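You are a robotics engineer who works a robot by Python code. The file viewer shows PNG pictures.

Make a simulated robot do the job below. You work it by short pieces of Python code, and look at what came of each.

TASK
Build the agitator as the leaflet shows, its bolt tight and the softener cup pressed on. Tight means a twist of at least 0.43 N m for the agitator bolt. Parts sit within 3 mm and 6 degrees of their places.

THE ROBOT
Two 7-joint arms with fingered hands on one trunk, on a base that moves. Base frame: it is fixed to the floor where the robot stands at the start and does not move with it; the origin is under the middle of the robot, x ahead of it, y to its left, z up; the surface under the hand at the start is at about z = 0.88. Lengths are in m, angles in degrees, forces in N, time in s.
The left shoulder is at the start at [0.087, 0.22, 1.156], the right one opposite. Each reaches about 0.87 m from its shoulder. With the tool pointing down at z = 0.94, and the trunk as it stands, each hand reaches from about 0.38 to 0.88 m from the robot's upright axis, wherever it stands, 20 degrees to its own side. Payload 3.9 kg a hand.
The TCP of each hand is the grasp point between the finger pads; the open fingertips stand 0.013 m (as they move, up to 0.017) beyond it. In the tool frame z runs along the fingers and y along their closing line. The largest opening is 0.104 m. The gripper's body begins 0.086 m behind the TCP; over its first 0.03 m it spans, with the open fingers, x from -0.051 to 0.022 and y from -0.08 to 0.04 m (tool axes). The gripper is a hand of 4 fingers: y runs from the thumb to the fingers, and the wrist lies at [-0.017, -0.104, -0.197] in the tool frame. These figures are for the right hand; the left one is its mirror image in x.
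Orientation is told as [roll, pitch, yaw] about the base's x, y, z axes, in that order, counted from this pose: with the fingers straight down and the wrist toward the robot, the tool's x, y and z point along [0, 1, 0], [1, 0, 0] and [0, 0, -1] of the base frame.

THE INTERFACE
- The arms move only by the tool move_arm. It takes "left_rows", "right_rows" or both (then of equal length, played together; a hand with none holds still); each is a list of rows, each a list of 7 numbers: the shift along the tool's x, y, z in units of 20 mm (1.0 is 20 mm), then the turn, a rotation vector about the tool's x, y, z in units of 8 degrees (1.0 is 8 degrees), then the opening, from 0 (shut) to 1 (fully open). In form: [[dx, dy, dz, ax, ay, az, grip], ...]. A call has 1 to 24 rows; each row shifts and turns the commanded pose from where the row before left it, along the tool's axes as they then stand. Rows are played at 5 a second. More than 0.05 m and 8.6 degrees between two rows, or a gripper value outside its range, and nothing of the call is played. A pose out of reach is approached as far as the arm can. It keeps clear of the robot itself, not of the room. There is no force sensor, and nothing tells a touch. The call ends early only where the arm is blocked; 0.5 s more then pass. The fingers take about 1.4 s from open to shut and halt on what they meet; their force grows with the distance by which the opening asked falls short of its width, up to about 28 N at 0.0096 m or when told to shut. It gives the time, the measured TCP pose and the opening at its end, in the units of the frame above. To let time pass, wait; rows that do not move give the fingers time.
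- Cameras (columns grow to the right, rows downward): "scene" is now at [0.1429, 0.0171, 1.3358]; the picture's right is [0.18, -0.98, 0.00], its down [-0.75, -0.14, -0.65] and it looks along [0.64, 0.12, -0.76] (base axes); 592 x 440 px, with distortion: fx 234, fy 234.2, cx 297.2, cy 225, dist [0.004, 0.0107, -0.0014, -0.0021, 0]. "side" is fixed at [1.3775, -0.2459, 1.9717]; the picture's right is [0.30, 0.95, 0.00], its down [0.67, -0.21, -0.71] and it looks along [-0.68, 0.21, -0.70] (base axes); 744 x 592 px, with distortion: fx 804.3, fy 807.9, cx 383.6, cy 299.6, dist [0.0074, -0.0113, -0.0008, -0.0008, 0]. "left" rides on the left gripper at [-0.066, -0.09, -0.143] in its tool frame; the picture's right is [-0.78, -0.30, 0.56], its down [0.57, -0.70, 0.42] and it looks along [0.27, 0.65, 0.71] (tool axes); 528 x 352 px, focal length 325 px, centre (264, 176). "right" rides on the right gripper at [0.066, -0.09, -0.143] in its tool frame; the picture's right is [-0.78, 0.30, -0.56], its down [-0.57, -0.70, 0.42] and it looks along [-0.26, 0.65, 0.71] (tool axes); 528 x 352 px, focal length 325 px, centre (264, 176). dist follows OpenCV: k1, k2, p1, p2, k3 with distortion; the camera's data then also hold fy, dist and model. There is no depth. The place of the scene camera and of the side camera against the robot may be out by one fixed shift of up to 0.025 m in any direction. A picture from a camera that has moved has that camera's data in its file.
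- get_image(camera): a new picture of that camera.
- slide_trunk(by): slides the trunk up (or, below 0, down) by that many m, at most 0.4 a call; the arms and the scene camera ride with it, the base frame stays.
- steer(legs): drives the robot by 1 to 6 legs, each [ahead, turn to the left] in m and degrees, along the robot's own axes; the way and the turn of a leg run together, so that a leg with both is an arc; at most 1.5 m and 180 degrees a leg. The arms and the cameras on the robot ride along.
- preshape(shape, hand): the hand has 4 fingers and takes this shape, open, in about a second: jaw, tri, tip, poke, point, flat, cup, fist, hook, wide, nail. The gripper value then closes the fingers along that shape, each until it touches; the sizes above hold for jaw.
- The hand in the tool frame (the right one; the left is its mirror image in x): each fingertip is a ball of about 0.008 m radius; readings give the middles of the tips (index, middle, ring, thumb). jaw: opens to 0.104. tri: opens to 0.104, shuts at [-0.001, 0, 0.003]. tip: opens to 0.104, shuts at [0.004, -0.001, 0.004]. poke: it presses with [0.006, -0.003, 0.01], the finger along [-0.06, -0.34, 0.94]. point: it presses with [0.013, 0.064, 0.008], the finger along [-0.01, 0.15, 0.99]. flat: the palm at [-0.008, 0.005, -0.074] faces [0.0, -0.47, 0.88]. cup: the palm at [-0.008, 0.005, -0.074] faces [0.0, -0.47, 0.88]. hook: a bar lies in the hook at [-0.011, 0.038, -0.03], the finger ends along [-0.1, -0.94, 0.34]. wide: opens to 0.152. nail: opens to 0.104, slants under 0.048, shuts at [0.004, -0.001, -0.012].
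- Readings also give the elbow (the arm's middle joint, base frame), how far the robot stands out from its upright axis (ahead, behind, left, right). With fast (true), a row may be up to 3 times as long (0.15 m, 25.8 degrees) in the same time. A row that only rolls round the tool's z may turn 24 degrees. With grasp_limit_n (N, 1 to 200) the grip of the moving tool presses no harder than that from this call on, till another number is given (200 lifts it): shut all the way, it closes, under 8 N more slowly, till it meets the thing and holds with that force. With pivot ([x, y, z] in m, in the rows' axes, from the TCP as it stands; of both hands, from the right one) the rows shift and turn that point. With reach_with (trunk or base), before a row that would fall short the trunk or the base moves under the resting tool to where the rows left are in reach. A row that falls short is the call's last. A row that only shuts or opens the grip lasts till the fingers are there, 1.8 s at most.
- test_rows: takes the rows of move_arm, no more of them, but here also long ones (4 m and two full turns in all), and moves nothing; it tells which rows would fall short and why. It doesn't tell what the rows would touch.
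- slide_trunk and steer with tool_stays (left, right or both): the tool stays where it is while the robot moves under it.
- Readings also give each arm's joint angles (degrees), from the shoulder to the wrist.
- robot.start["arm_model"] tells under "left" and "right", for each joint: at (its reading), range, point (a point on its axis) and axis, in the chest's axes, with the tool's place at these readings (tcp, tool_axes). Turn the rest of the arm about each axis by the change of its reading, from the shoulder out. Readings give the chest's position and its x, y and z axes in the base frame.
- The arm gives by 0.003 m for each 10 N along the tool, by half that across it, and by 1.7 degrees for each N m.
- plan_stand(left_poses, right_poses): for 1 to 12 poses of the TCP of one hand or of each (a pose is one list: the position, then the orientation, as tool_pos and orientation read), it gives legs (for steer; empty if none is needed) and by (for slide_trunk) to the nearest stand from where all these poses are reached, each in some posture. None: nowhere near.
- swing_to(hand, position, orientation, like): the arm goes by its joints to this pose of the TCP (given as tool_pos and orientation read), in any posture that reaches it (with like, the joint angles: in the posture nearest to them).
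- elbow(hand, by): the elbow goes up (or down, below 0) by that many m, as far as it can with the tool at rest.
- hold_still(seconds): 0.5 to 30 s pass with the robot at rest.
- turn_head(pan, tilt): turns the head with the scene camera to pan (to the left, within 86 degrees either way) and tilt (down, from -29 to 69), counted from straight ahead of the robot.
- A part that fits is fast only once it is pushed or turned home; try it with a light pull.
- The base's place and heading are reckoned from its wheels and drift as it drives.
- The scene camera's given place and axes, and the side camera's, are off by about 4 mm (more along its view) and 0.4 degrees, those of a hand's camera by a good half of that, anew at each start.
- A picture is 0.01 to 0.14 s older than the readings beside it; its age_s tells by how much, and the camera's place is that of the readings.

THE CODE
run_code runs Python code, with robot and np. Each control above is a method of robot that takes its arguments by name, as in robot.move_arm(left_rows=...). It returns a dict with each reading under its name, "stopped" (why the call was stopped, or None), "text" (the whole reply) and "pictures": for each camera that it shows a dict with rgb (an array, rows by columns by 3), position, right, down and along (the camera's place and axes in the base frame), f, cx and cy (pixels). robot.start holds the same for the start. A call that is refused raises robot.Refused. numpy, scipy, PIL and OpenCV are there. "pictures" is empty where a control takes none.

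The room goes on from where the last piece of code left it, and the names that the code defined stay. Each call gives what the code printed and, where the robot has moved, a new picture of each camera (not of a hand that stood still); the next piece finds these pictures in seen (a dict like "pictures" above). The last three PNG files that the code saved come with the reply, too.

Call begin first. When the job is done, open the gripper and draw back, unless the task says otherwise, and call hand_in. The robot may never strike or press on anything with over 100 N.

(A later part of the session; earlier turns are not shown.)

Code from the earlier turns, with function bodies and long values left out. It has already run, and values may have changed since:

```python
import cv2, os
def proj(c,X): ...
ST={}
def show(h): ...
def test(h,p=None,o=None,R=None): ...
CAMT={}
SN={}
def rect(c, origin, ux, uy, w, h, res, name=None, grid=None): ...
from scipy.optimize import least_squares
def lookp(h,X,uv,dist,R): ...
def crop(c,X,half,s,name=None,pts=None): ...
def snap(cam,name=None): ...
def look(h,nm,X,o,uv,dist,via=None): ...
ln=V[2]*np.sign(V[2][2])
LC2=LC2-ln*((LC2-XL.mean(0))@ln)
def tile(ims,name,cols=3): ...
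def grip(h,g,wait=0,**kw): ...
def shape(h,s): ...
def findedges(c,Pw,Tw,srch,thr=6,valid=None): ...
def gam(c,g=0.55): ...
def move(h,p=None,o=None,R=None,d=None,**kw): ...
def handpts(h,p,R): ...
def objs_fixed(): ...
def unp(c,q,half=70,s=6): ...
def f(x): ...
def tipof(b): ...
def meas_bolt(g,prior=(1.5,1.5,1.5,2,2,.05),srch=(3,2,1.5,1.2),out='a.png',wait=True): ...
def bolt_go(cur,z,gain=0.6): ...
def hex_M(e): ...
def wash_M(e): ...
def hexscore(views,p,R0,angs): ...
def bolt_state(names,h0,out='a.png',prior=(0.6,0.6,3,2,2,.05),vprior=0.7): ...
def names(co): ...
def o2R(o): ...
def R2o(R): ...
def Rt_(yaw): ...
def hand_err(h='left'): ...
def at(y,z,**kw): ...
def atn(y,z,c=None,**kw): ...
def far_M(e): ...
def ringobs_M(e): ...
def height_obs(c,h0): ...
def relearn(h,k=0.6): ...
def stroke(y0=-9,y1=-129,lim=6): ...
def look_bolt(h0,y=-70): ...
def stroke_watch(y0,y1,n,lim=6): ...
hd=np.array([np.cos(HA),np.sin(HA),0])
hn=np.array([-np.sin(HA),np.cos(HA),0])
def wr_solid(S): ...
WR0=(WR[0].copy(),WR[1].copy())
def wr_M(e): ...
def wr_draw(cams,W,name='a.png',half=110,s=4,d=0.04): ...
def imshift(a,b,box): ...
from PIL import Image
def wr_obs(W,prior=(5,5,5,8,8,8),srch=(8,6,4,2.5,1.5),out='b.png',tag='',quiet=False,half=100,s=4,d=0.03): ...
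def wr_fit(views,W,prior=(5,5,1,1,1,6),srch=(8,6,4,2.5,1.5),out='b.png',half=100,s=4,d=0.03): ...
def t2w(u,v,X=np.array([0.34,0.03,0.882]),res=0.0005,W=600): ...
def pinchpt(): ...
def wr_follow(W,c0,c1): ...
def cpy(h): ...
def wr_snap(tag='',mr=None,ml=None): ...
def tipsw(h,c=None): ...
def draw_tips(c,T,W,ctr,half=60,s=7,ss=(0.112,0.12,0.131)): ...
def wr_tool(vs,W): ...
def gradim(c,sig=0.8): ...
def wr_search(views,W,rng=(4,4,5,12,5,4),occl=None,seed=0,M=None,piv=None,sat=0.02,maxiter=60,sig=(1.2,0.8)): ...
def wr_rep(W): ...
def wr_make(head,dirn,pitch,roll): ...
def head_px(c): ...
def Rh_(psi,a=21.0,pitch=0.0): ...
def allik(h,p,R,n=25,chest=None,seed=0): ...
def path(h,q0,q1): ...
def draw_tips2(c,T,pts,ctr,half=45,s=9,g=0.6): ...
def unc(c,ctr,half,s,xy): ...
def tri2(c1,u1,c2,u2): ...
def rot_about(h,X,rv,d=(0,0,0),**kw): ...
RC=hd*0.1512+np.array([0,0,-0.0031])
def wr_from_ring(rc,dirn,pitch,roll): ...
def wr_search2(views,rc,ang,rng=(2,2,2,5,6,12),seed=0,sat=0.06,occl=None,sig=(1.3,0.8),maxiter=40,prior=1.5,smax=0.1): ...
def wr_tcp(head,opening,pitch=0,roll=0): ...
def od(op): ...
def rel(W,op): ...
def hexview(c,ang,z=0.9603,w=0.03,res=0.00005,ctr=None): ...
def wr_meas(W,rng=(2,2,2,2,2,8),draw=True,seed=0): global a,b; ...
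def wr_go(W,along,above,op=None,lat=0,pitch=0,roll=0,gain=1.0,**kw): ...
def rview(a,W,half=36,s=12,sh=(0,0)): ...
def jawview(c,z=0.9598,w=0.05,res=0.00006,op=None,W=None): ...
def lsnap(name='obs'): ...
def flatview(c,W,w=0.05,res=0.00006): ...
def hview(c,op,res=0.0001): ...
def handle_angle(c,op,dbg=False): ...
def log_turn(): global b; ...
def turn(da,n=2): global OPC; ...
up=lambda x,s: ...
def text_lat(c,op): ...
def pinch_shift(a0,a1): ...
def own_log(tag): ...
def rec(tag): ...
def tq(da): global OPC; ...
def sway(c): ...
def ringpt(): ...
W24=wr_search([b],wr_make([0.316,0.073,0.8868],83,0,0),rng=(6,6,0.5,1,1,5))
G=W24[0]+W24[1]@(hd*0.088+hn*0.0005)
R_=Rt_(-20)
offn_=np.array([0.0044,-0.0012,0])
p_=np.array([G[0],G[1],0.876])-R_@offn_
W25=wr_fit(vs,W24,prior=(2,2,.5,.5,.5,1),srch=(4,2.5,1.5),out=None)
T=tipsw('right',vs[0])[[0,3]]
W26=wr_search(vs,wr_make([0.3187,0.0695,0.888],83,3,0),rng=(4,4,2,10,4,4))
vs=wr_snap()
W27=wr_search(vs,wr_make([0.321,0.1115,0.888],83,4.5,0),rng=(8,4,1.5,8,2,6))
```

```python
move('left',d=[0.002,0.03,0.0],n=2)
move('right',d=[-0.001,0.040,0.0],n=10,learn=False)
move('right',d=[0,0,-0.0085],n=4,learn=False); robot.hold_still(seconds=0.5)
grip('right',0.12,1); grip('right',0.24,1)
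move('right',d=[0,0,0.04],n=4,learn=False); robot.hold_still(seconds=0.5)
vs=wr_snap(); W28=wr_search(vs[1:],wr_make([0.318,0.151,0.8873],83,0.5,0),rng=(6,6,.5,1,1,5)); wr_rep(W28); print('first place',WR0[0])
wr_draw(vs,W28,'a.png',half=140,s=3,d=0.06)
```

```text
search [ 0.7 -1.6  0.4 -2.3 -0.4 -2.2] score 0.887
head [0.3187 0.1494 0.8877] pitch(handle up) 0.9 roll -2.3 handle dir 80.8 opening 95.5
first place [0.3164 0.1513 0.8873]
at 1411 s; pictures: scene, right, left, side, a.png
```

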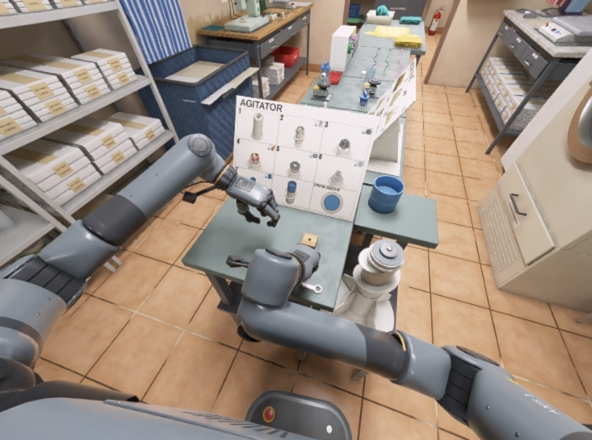

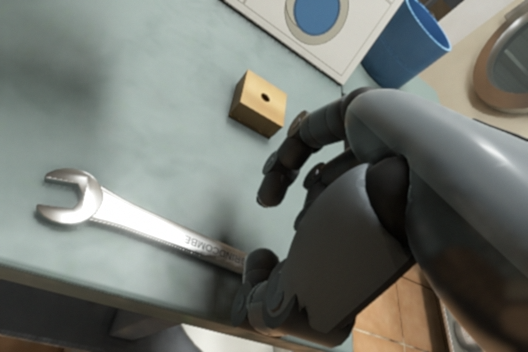

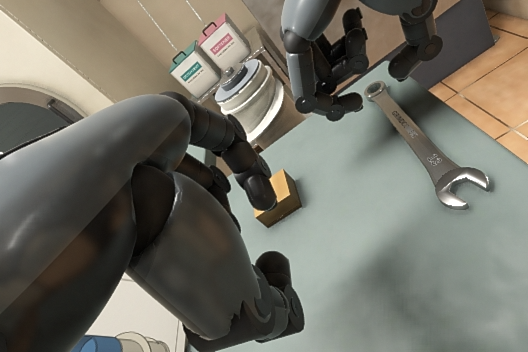

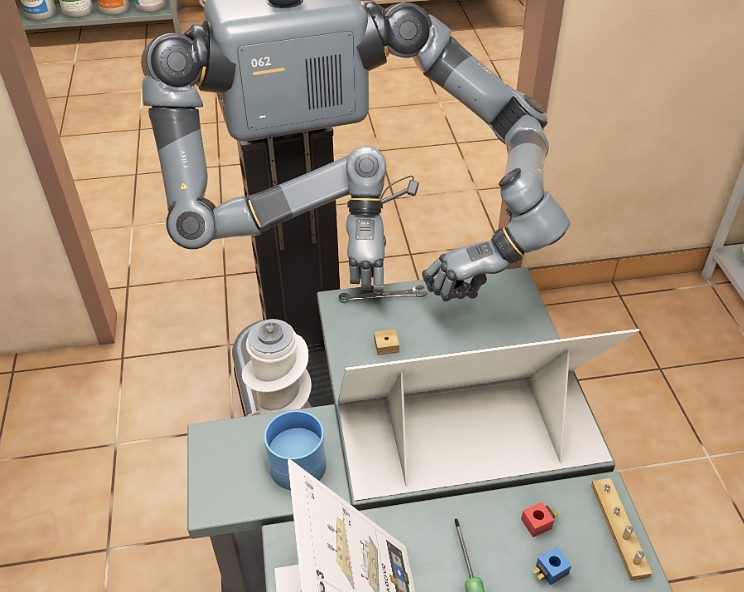

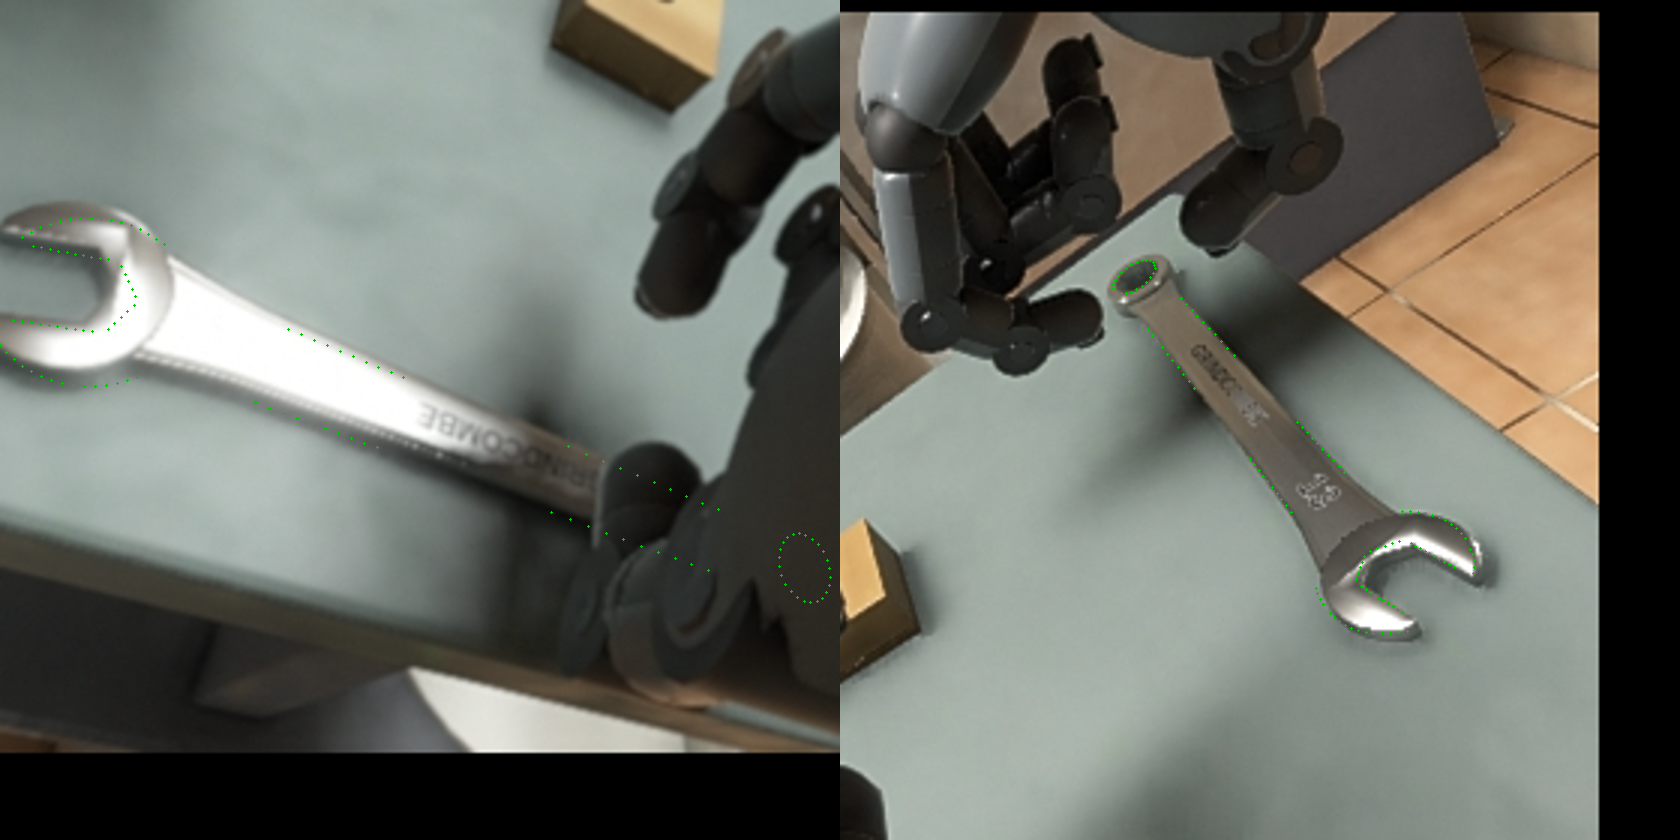

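```python
move('right',[0.34,0.04,0.98],R=Rt_(-5)); move('right',[0.38,-0.04,1.03],R=Rt_(12)); move('right',[0.42,-0.2,1.06],R=Rt_(20)); show('right')
CUP=np.array([0.640,-0.168,0.93])
for o_,uv,ds in (([0,-15,20],(140,130),0.27),([0,-15,55],(140,130),0.27),([0,-10,-10],(140,150),0.27),([0,0,20],(150,200),0.27)):
    R_=o2R(o_);p_=lookp('right',CUP,uv,ds,R_);H=handpts('right',p_,R_); print(o_,p_.round(3),(p_+R_@CAMT['right']['p']).round(3),test('right',p_,R=R_)[:60].replace('\n',' '),'max y',H[:,1].max().round(3),'min z',H[:,2].min().round(3))
```

```text
right p [ 0.4198 -0.1994  1.0585] o [ 0.2 -1.  19.7] gap 0.0246 q [18.8, 52.0, -14.6, 133.1, 46.9, -85.3, 29.7] elb [0.0812, -0.4398, 1.0853] t 1415.5
[0, -15, 20] [ 0.59  -0.285  0.984] [ 0.452 -0.266  1.097] every row is in reach right fingertips at the last pose, as  max y -0.241 min z 0.96
[0, -15, 55] [ 0.667 -0.292  0.984] [ 0.543 -0.356  1.097] right hand would fall short: row 12 (row 12: the arm is stre max y -0.229 min z 0.96
[0, -10, -10] [ 0.553 -0.238  1.001] [ 0.453 -0.155  1.124] every row is in reach right fingertips at the last pose, as  max y -0.138 min z 0.981
[0, 0, 20] [ 0.625 -0.233  1.027] [ 0.518 -0.203  1.168] every row is in reach right fingertips at the last pose, as  max y -0.184 min z 1.015
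at 1415 s; pictures: scene, right, side
```

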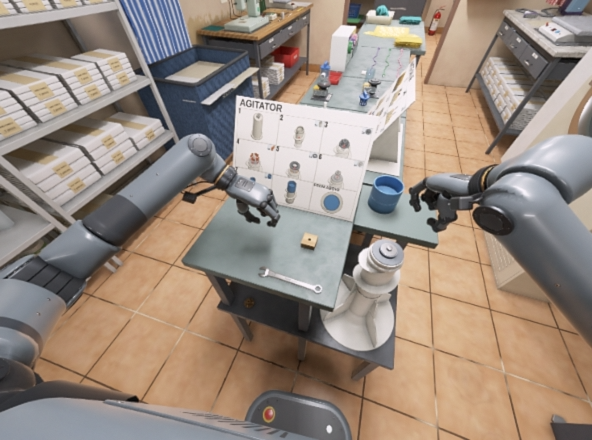

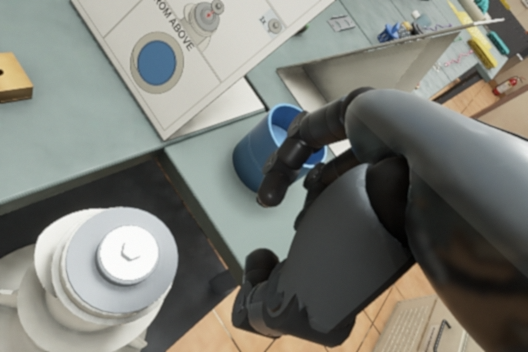

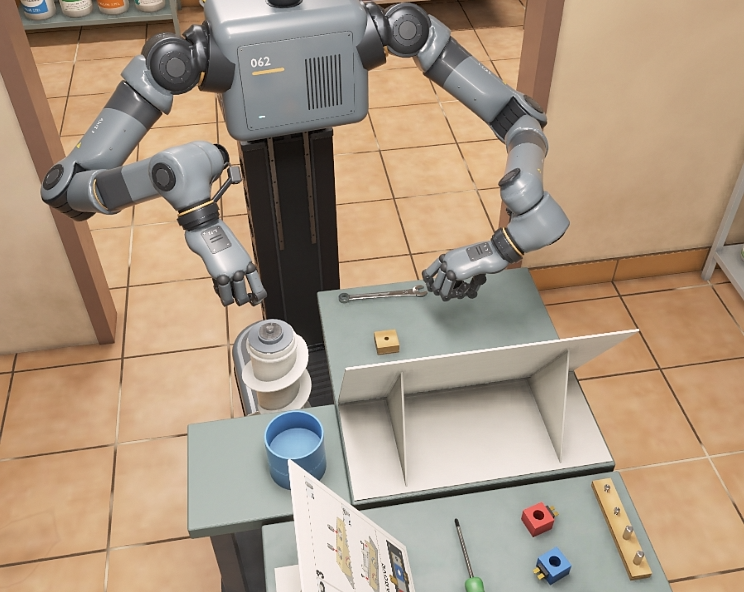

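```python
sc=snap('scene','sc'); sd=snap('side','sd')
print('far leaflet corner',tri2(sc,np.array([369,139.]),sd,np.array([290,461.])))
move('right',[0.52,-0.28,1.04],R=o2R([0,-15,20]))
look('right','cu1',CUP,[0,-15,20],(140,130),0.27)
look('right','cu2',CUP,[0,-15,42],(140,130),0.27)
move('right',d=[0,0,0.04])
look('right','cu3',CUP,[0,0,20],(150,200),0.27)
look('right','cu4',CUP,[0,-10,-10],(140,150),0.27)
tile([crop(gam(SN[n],0.7),CUP,100,3) for n in ('cu1','cu2','cu3','cu4') if n in SN],'a.png',cols=2)
```

```text
far leaflet corner (array([ 0.7497, -0.1316,  1.0467]), array([16.2918,  2.2944]), array([36.5032, -5.0424]))
cu1 tcp [ 0.5905 -0.285   0.9843] cam [ 0.4523 -0.2664  1.0973] every row is in reach
right fingertips a
cu2 tcp [ 0.6379 -0.295   0.9843] cam [ 0.5029 -0.3296  1.0973] every row is in reach
right fingertips a
cu3 tcp [ 0.6251 -0.233   1.0274] cam [ 0.5184 -0.203   1.1685] every row is in reach
right fingertips a
cu4 tcp [ 0.5533 -0.2383  1.0011] cam [ 0.4531 -0.155   1.1245] every row is in reach
right fingertips a
at 1425 s; pictures: scene, right, side, a.png
```

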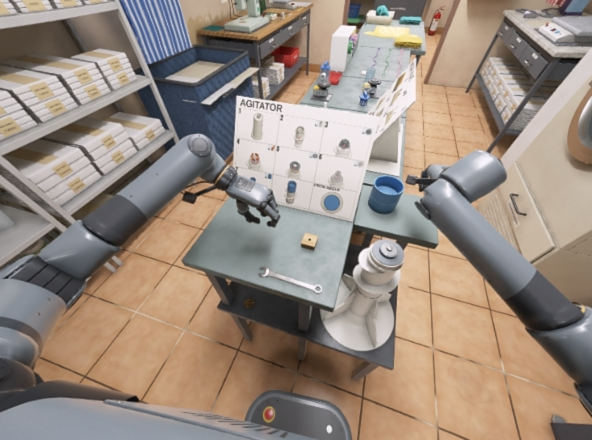

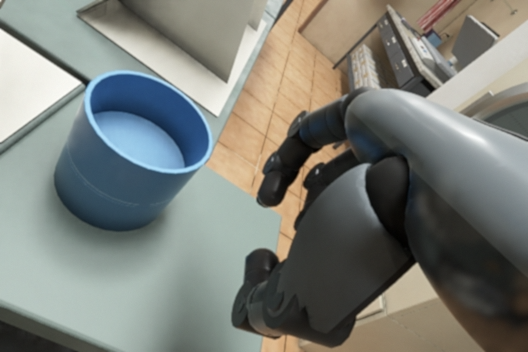

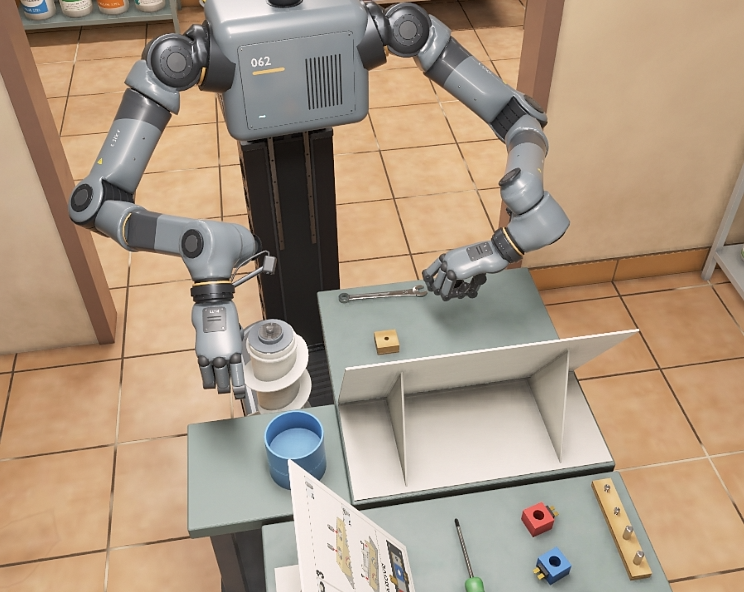

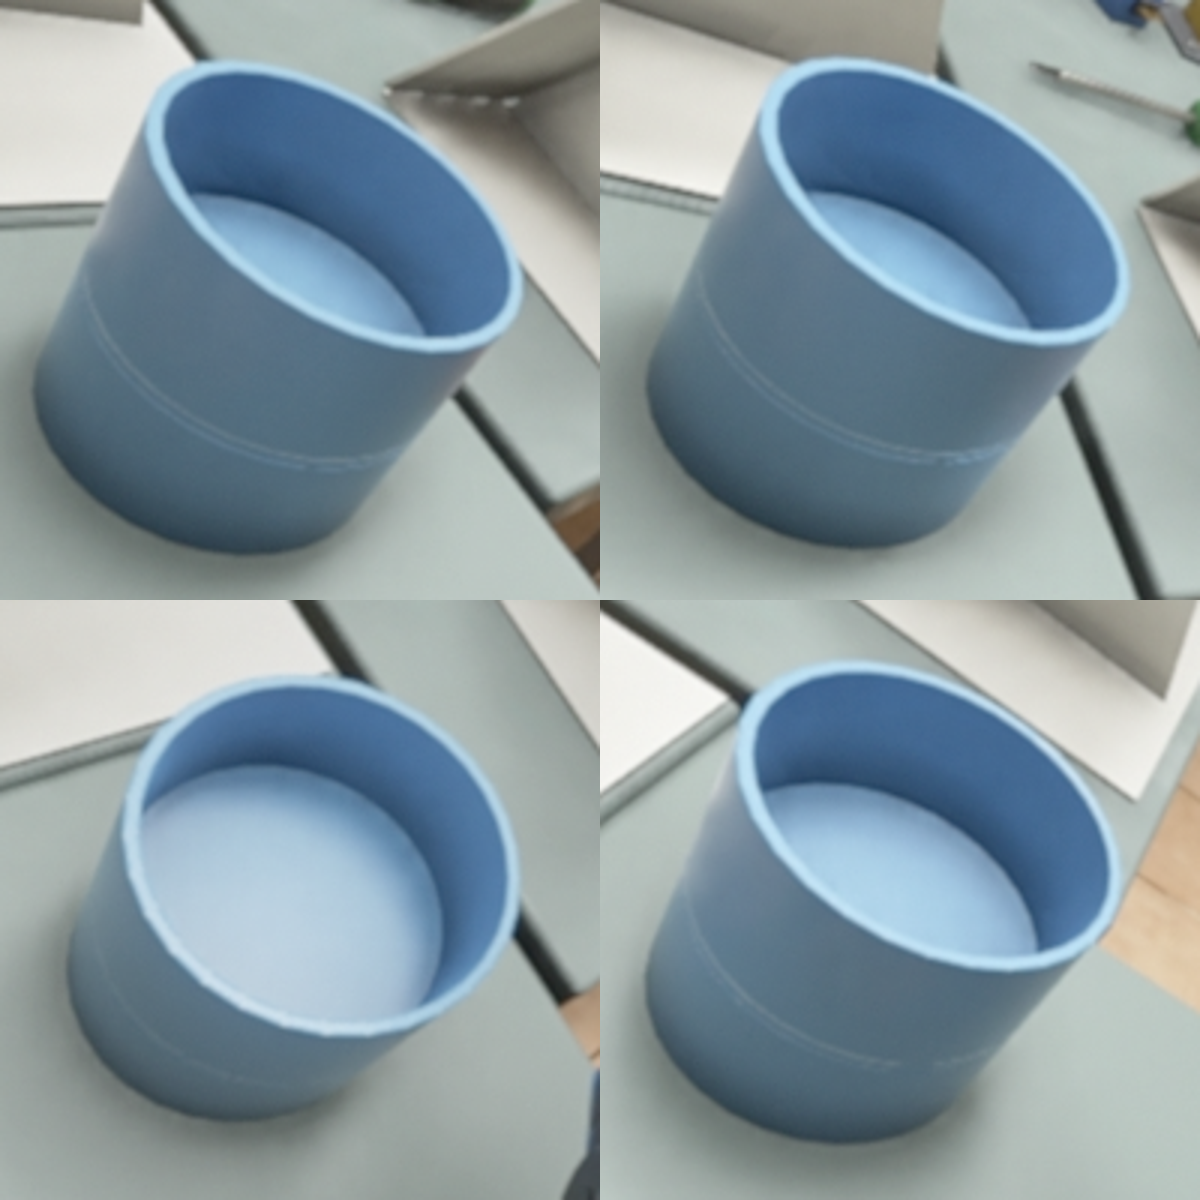

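```python
def cup_parts(e,P):
    # cup frame: origin at bottom centre; P: ro,ri,h,zf,rb
    ro,ri,h,zf,rb=P; az=np.arctan2(e[1],e[0]); d=np.hypot(e[0],e[1]); ph=np.arccos(min(1,ro/d)); out=[]
    def arc(r,z,a0,a1,n):
        a=np.linspace(a0,a1,n);return np.c_[r*np.cos(a),r*np.sin(a),np.full(n,z)],np.c_[-np.sin(a),np.cos(a),0*a]
    out.append(arc(ro,h,0,2*np.pi*59/60,60)); out.append(arc(ri,h,0,2*np.pi*47/48,48))
    out.append(arc(rb,0,az-ph*0.95,az+ph*0.95,40))
    out.append(arc(ri,zf,az+np.pi-0.75,az+np.pi+0.75,20))
    for s in (1,-1):
        a=az+s*ph; z=np.linspace(0.004,h-0.004,16); r=rb+(ro-rb)*z/h; out.append((np.c_[r*np.cos(a),r*np.sin(a),z],np.tile([0,0,1.],(16,1))))
    return np.vstack([o_[0] for o_ in out]),np.vstack([o_[1] for o_ in out])
def bluech(c):
    I=c['rgb'].astype(np.float32)/255; I=I**0.7; return dict(c,rgb=np.clip(I*255,0,255).astype(np.uint8))
vws=[bluech(SN[n]) for n in ('cu1','cu2','cu3','cu4')]
x=np.r_[640,-168,882,45,41.5,84,35,45,np.zeros(12)].astype(float)
def cupw(x,c):
    p=x[:3]*1e-3;Q,T=cup_parts(np.array(c['position'])-p,x[3:8]*1e-3);return p+Q,T
def camx(x,j): return dict(vws[j],position=np.array(vws[j]['position'])+x[8+3*j:11+3*j]*1e-3)
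for sr in (6,4,2.5,1.8,1.5):
    D=[]
    for j in range(4):
        c=camx(x,j);Pw,T=cupw(x,c);idx,E,N=findedges(c,Pw,T,sr,thr=4);D.append((idx,E,N))
    def f(x):
        o_=[]
        for j,(idx,E,N) in enumerate(D):
            c=camx(x,j);e=((proj(c,cupw(x,c)[0][idx])-E)*N).sum(1)/(0.4*sr/1.5);o_.append(np.sign(e)*np.sqrt(np.log1p(e*e))*0.6*sr/1.5)
        return np.r_[np.concatenate(o_),x[8:]/0.7]
    x=least_squares(f,x).x
print(x[:8].round(1),x[8:].reshape(4,3).round(1),[len(d[0]) for d in D])
tile([crop(camx(x,j),CUP,100,4,pts=cupw(x,camx(x,j))[0]) for j in range(4)],'a.png',cols=2); XC=x.copy()
```

```text
(c, Pw, Tw, srch, thr=6, valid=None)
[ 639.8 -166.7  880.3   44.5   44.4   83.4   42.    45.5] [[ 1.   0.   0.4]
 [-1.1 -0.1 -0.8]
 [ 0.4  0.5  0.6]
 [-0.3 -0.5 -0.3]] [187, 191, 181, 184]
at 1425 s; pictures: a.png
```

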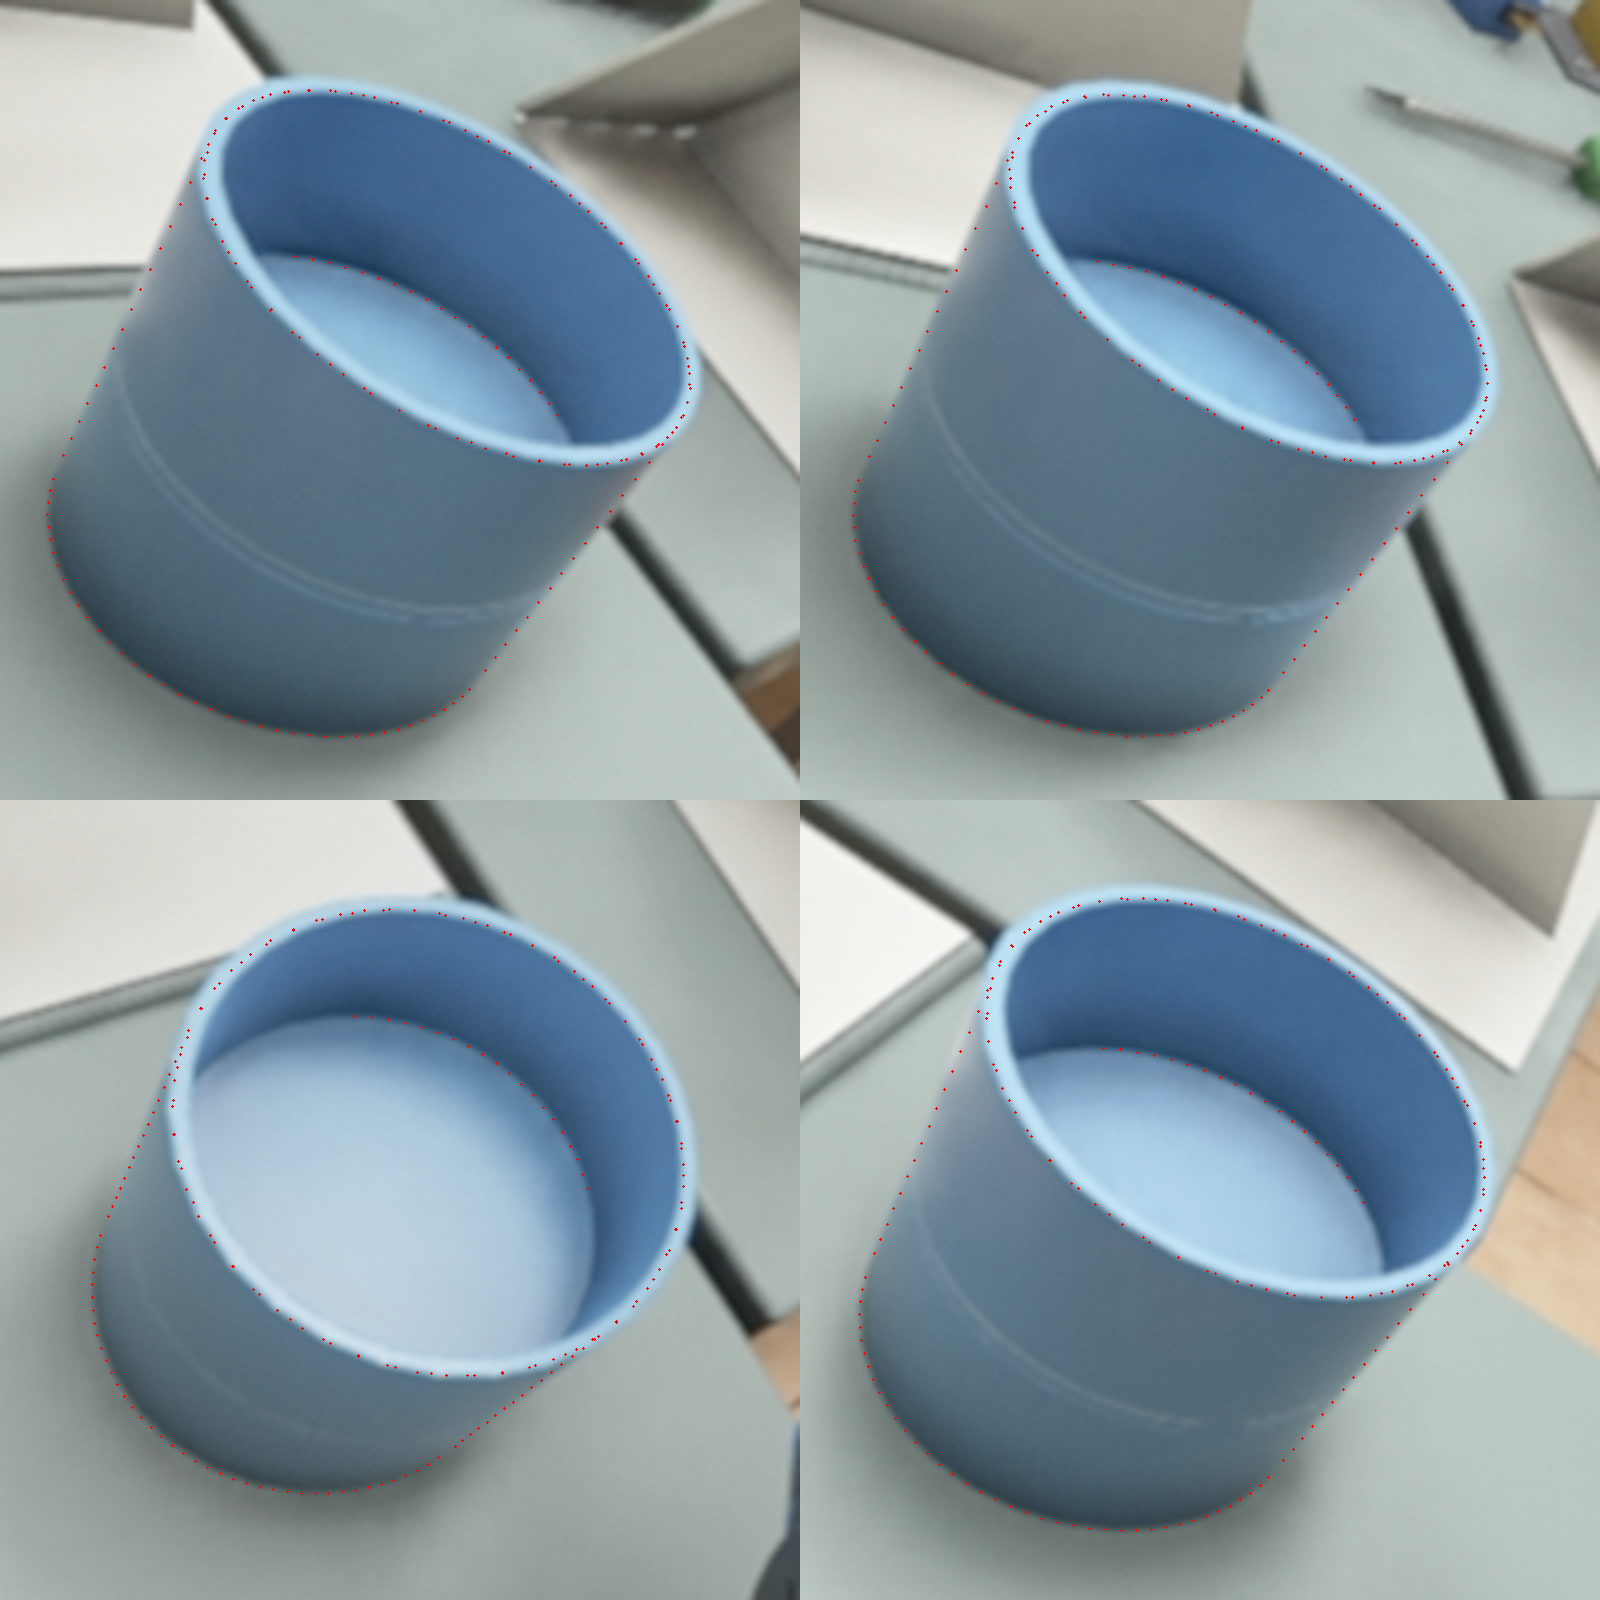

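```python
def cup_parts(e,P):
    ro,ri,h,zf,rb=P; rb=ro; az=np.arctan2(e[1],e[0]); d=np.hypot(e[0],e[1]); ph=np.arccos(min(1,ro/d)); out=[]
    def arc(r,z,a0,a1,n):
        a=np.linspace(a0,a1,n);return np.c_[r*np.cos(a),r*np.sin(a),np.full(n,z)],np.c_[-np.sin(a),np.cos(a),0*a]
    out.append(arc(ro,h,az-ph*0.9,az+ph*0.9,40)); out.append(arc(ri,h,az+1.0,az+2*np.pi-1.0,48))
    out.append(arc(rb,0,az-ph*0.95,az+ph*0.95,40))
    out.append(arc(ri,zf,az+np.pi-0.75,az+np.pi+0.75,20))
    for s in (1,-1):
        a=az+s*ph; z=np.linspace(0.004,h-0.004,20); r=rb+(ro-rb)*z/h; out.append((np.c_[r*np.cos(a),r*np.sin(a),z],np.tile([0,0,1.],(20,1))))
    return np.vstack([o_[0] for o_ in out]),np.vstack([o_[1] for o_ in out])
x=XC.copy(); x[:8]=[640.3,-166.8,881,45.3,42.3,83.6,43,45]
for sr in (2.2,1.8,1.5,1.2):
    D=[]
    for j in range(4):
        c=camx(x,j);Pw,T=cupw(x,c);idx,E,N=findedges(c,Pw,T,sr,thr=4);D.append((idx,E,N))
    def f(x):
        o_=[]
        for j,(idx,E,N) in enumerate(D):
            c=camx(x,j);e=((proj(c,cupw(x,c)[0][idx])-E)*N).sum(1)/(0.4*sr/1.5);o_.append(np.sign(e)*np.sqrt(np.log1p(e*e))*0.6*sr/1.5)
        return np.r_[np.concatenate(o_),x[8:]/0.7,x[7]-45]
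    x=least_squares(f,x).x
print(x[:8].round(1),x[8:].reshape(4,3).round(1),[len(d[0]) for d in D])
tile([crop(camx(x,j),CUP,100,4,pts=cupw(x,camx(x,j))[0]) for j in (0,2)],'a.png',cols=2); XC=x.copy()
# leaflet step 7 from my stored pictures
print([k for k in SN])
```

```text
[ 640.3 -166.4  879.7   45.5   42.6   85.2   43.9   45. ] [[ 0.9 -0.1  0.9]
 [-1.1 -0.4 -0.3]
 [ 0.6  0.7 -0.4]
 [-0.3 -0.2 -0.2]] [186, 187, 178, 185]
['L1', 'L2', 'L3', 'L4', 'L5', 'L6', 'L0', 'R0', 'LA1', 'LA2', 'RB1', 'RB4', 'RC0', 'RC1', 'RC2', 'RC3', 'RC4', 'RC5', 'RD1', 'RD2', 'RD3', 'RD4', 'RD5', 'RD6', 'LC0', 'LC1', 'LC2', 'LC3', 'LC4', 'LC5', 'LE1', 'shape_tri', 'shape_tip', 'shape_nail', 'G1', 'G2', 'G3', 'G4', 'G5', 'G6', 'G7', 'H1', 'H2', 'G8', 'H3', 'G9', 'H4', 'G10', 'A1', 'A2', 'A3', 'P4a', 'P4b', 'P5a', 'C1', 'C2', 'C3', 'C4', 'C5', 'C6', 'C8', 'C7', 'C9', 'C10', 'D1', 'D2', 'D3', 'E1', 'E2', 'E3', 'F1', 'F2', 'F3', 'F4', 'F5', 'F6', 'F7', 'I0', 'own', 'obs', 'I1', 'ins0', 'ins1', 'E4', 'E5', 'pk0', 'pk1', 'pk2', 'pk3', 'I2', 'd3a', 'd3b', 'cupL', 'rel', 'rel2', 'rel3', 'pokeL', 'pokeR', 'rg1', 'rg2', 'rg3', 'rg4', 'rg5', 'rg6', 'rg7', 'rg8', 'rg9', 'rg10', 'rg11', 'rg12', 'rg13', 'rg14', 'bt1', 'bt2', 'bt3', 'bt4', 'bt5', 'bt6', 'bt7', 'bt8', 'ref0', 'nail30', 'nailo30', 'nail22', 'nailo22', 'nail12', 'nailo12', 'wr1', 'wr2', 'wr3', 'wr4', 'wp0', 'wp1', 'wp2', 'wp3', 'sc', 'sd', 'fin', 'cu1', 'cu2', 'cu3', 'cu4']
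at 1425 s; pictures: a.png
```

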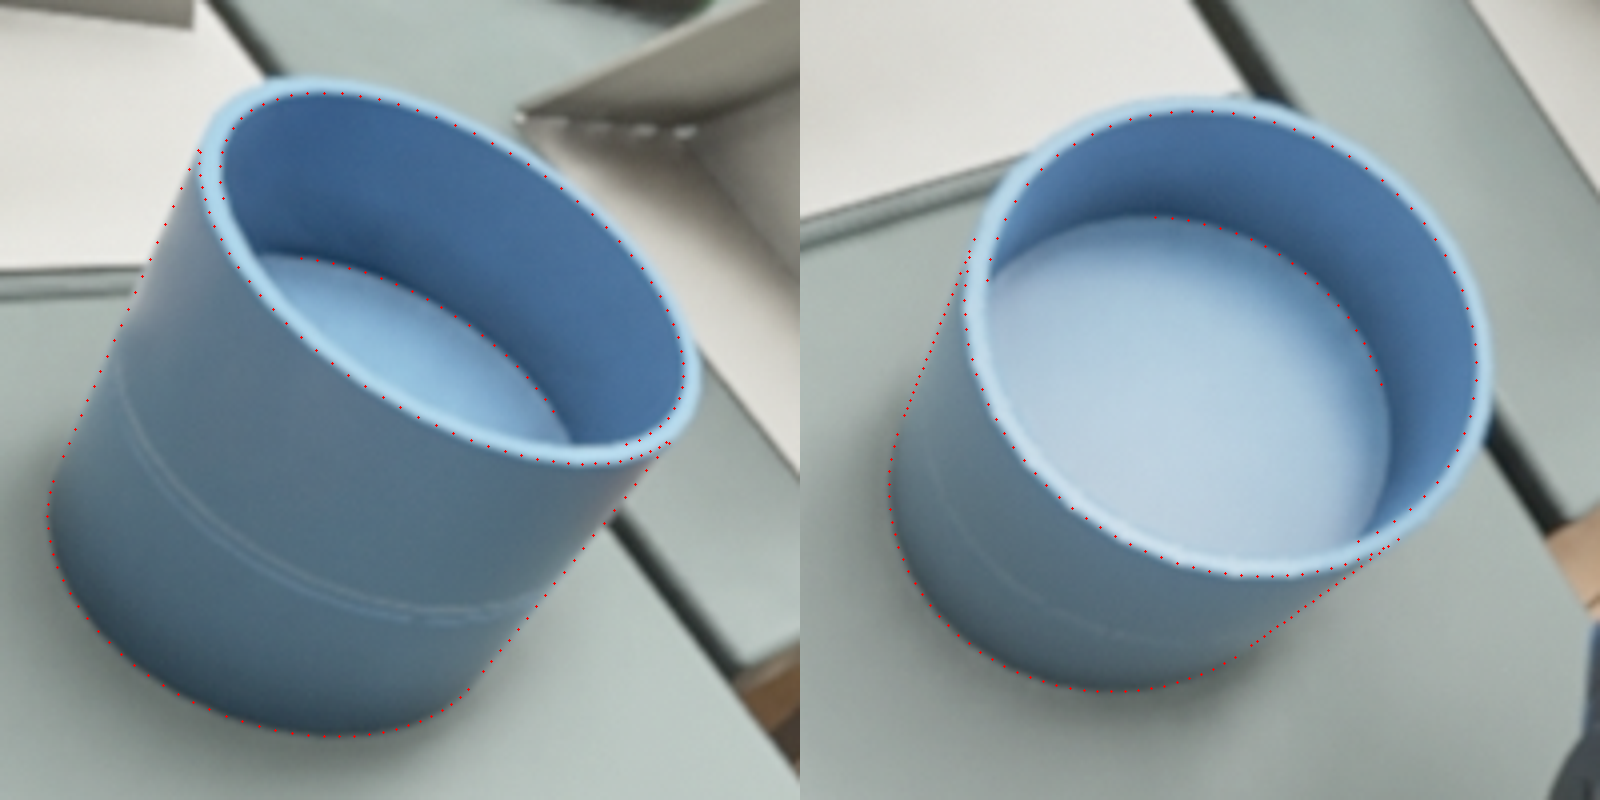

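```python
Lc=np.array(LC2); ex=np.cross([0,0,1],ln); ex/=np.linalg.norm(ex); ey=np.cross(ex,ln); ey*=-np.sign(ey[2]); ex*=-np.sign(ex[1])
ctr=Lc+ey*0.092+ex*0.085
ims=[]
for n in ('L1','L2','L3','L4','L5','L6','LC0','LC1','LC2','LC3','LC4','LC5','RC0','RC1','RC2','RC3','RC4','RC5'):
    c=SN[n]; uv=proj(c,ctr); v=ctr-np.array(c['position'])
    if v@np.array(c['along'])>0 and 20<uv[0]<508 and 20<uv[1]<332: print(n,uv.round(),np.linalg.norm(v).round(2)); ims.append((np.linalg.norm(v),rect(c,ctr,ex,ey,0.30,0.13,0.00018)))
ims.sort(key=lambda t:t[0]); Image.fromarray(np.vstack([i[1] for i in ims[:2]])).save('a.png')
```

```text
L1 [389.  67.] 0.53
L4 [195.  64.] 0.49
L5 [111. 217.] 0.45
L6 [318.  62.] 0.55
LC0 [396.  78.] 0.55
LC1 [401. 141.] 0.44
LC3 [314. 216.] 0.44
LC5 [146. 223.] 0.39
RC3 [152.  35.] 0.45
RC4 [324.  95.] 0.41
RC5 [396. 258.] 0.39
at 1425 s; pictures: a.png
```

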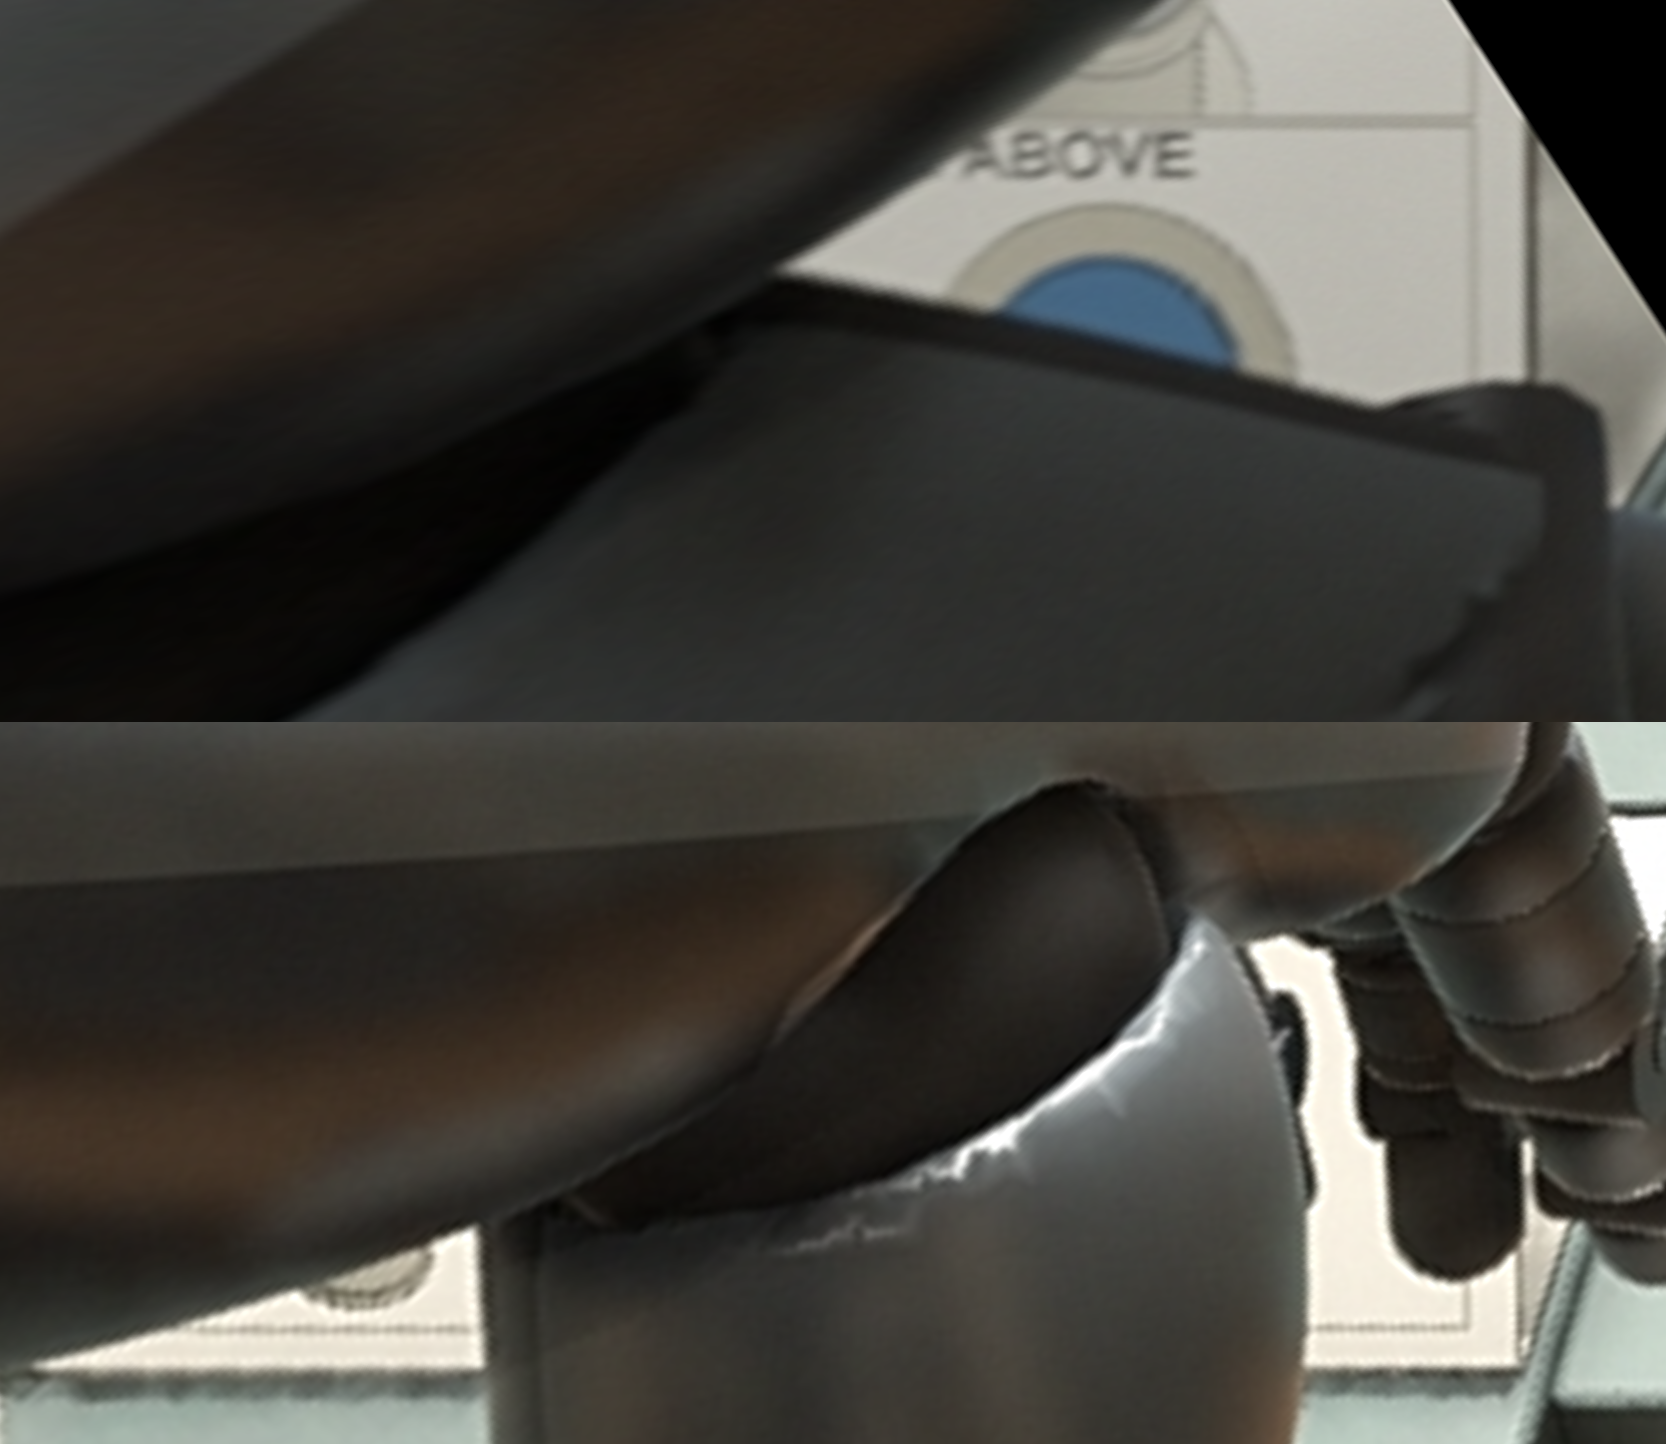

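```python
P7=Lc+ey*0.085+ex*0.0
best=None
for o_ in ([0,-25,-10],[0,-25,10],[0,-35,0],[0,-35,15],[-20,-35,15]):
    R_=o2R(o_);p_=lookp('left',P7,(420,130),0.23,R_);H=handpts('left',p_,R_); t=test('left',p_,R=R_)
    print(o_,p_.round(3),(p_+R_@CAMT['left']['p']).round(3),'leaflet',((H-Lc)@ln).min().round(3),'min z',H[:,2].min().round(3),t[:30])
```

```text
[0, -25, -10] [0.556 0.237 0.965] [0.408 0.199 1.059] leaflet 0.014 min z 0.933 every row is in reach
left fin
[0, -25, 10] [0.521 0.218 0.965] [0.394 0.132 1.059] leaflet 0.04 min z 0.933 every row is in reach
left fin
[0, -35, 0] [0.534 0.229 0.956] [0.38  0.166 1.024] leaflet 0.033 min z 0.917 every row is in reach
left fin
[0, -35, 15] [0.51  0.211 0.956] [0.378 0.11  1.024] leaflet 0.049 min z 0.917 every row is in reach
left fin
[-20, -35, 15] [0.528 0.225 0.925] [0.375 0.174 1.004] leaflet 0.027 min z 0.873 every row is in reach
left fin
at 1425 s; pictures: scene, side
```

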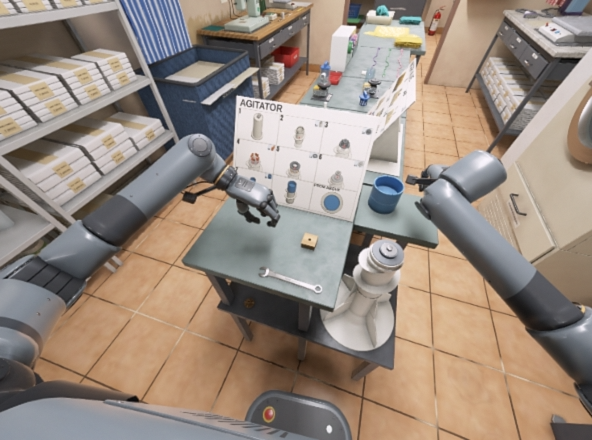

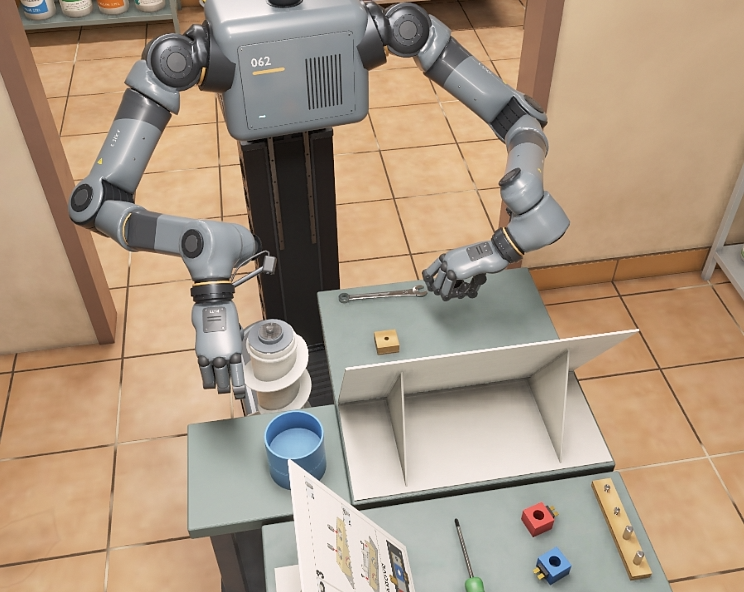

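```python
for h in ['left','right']:
    print(h, ST[h]['p'], R2o(ST[h]['R']), ST[h]['gap'], ST[h]['q'])
print(P7, LC2, ln)
print(XC)
```

```text
left [0.4209 0.1641 0.9568] [  0.2 -15.1 -95.2] 0.0243 [27.0, 49.7, -20.0, 99.4, 103.9, -81.1, -63.6]
right [ 0.5534 -0.2384  1.0004] [  0.1 -10.3 -10.2] 0.0246 [28.2, 43.3, -29.6, 106.6, 16.2, -75.0, 53.0]
[0.5913 0.1275 0.9404] [0.6333 0.1221 1.014 ] [-0.8591  0.1117  0.4994]
[ 640.2638 -166.3925  879.6572   45.5213   42.5891   85.1817   43.9275   45.        0.8627   -0.1242    0.8633   -1.1489   -0.3584   -0.2661
    0.6103    0.6868   -0.3646   -0.3236   -0.2043   -0.2322]
at 1425 s; pictures: none, as the robot has not moved
```

```python
c1=snap('scene','sc_a');c2=snap('side','sd_a')
from PIL import Image
Image.fromarray(cv2.resize(c1['rgb'],None,fx=2,fy=2,interpolation=cv2.INTER_CUBIC)).save('a1.png')
Image.fromarray(cv2.resize(c2['rgb'],None,fx=2,fy=2,interpolation=cv2.INTER_CUBIC)).save('a2.png')
```

```text
at 1425 s; pictures: a1.png, a2.png
```

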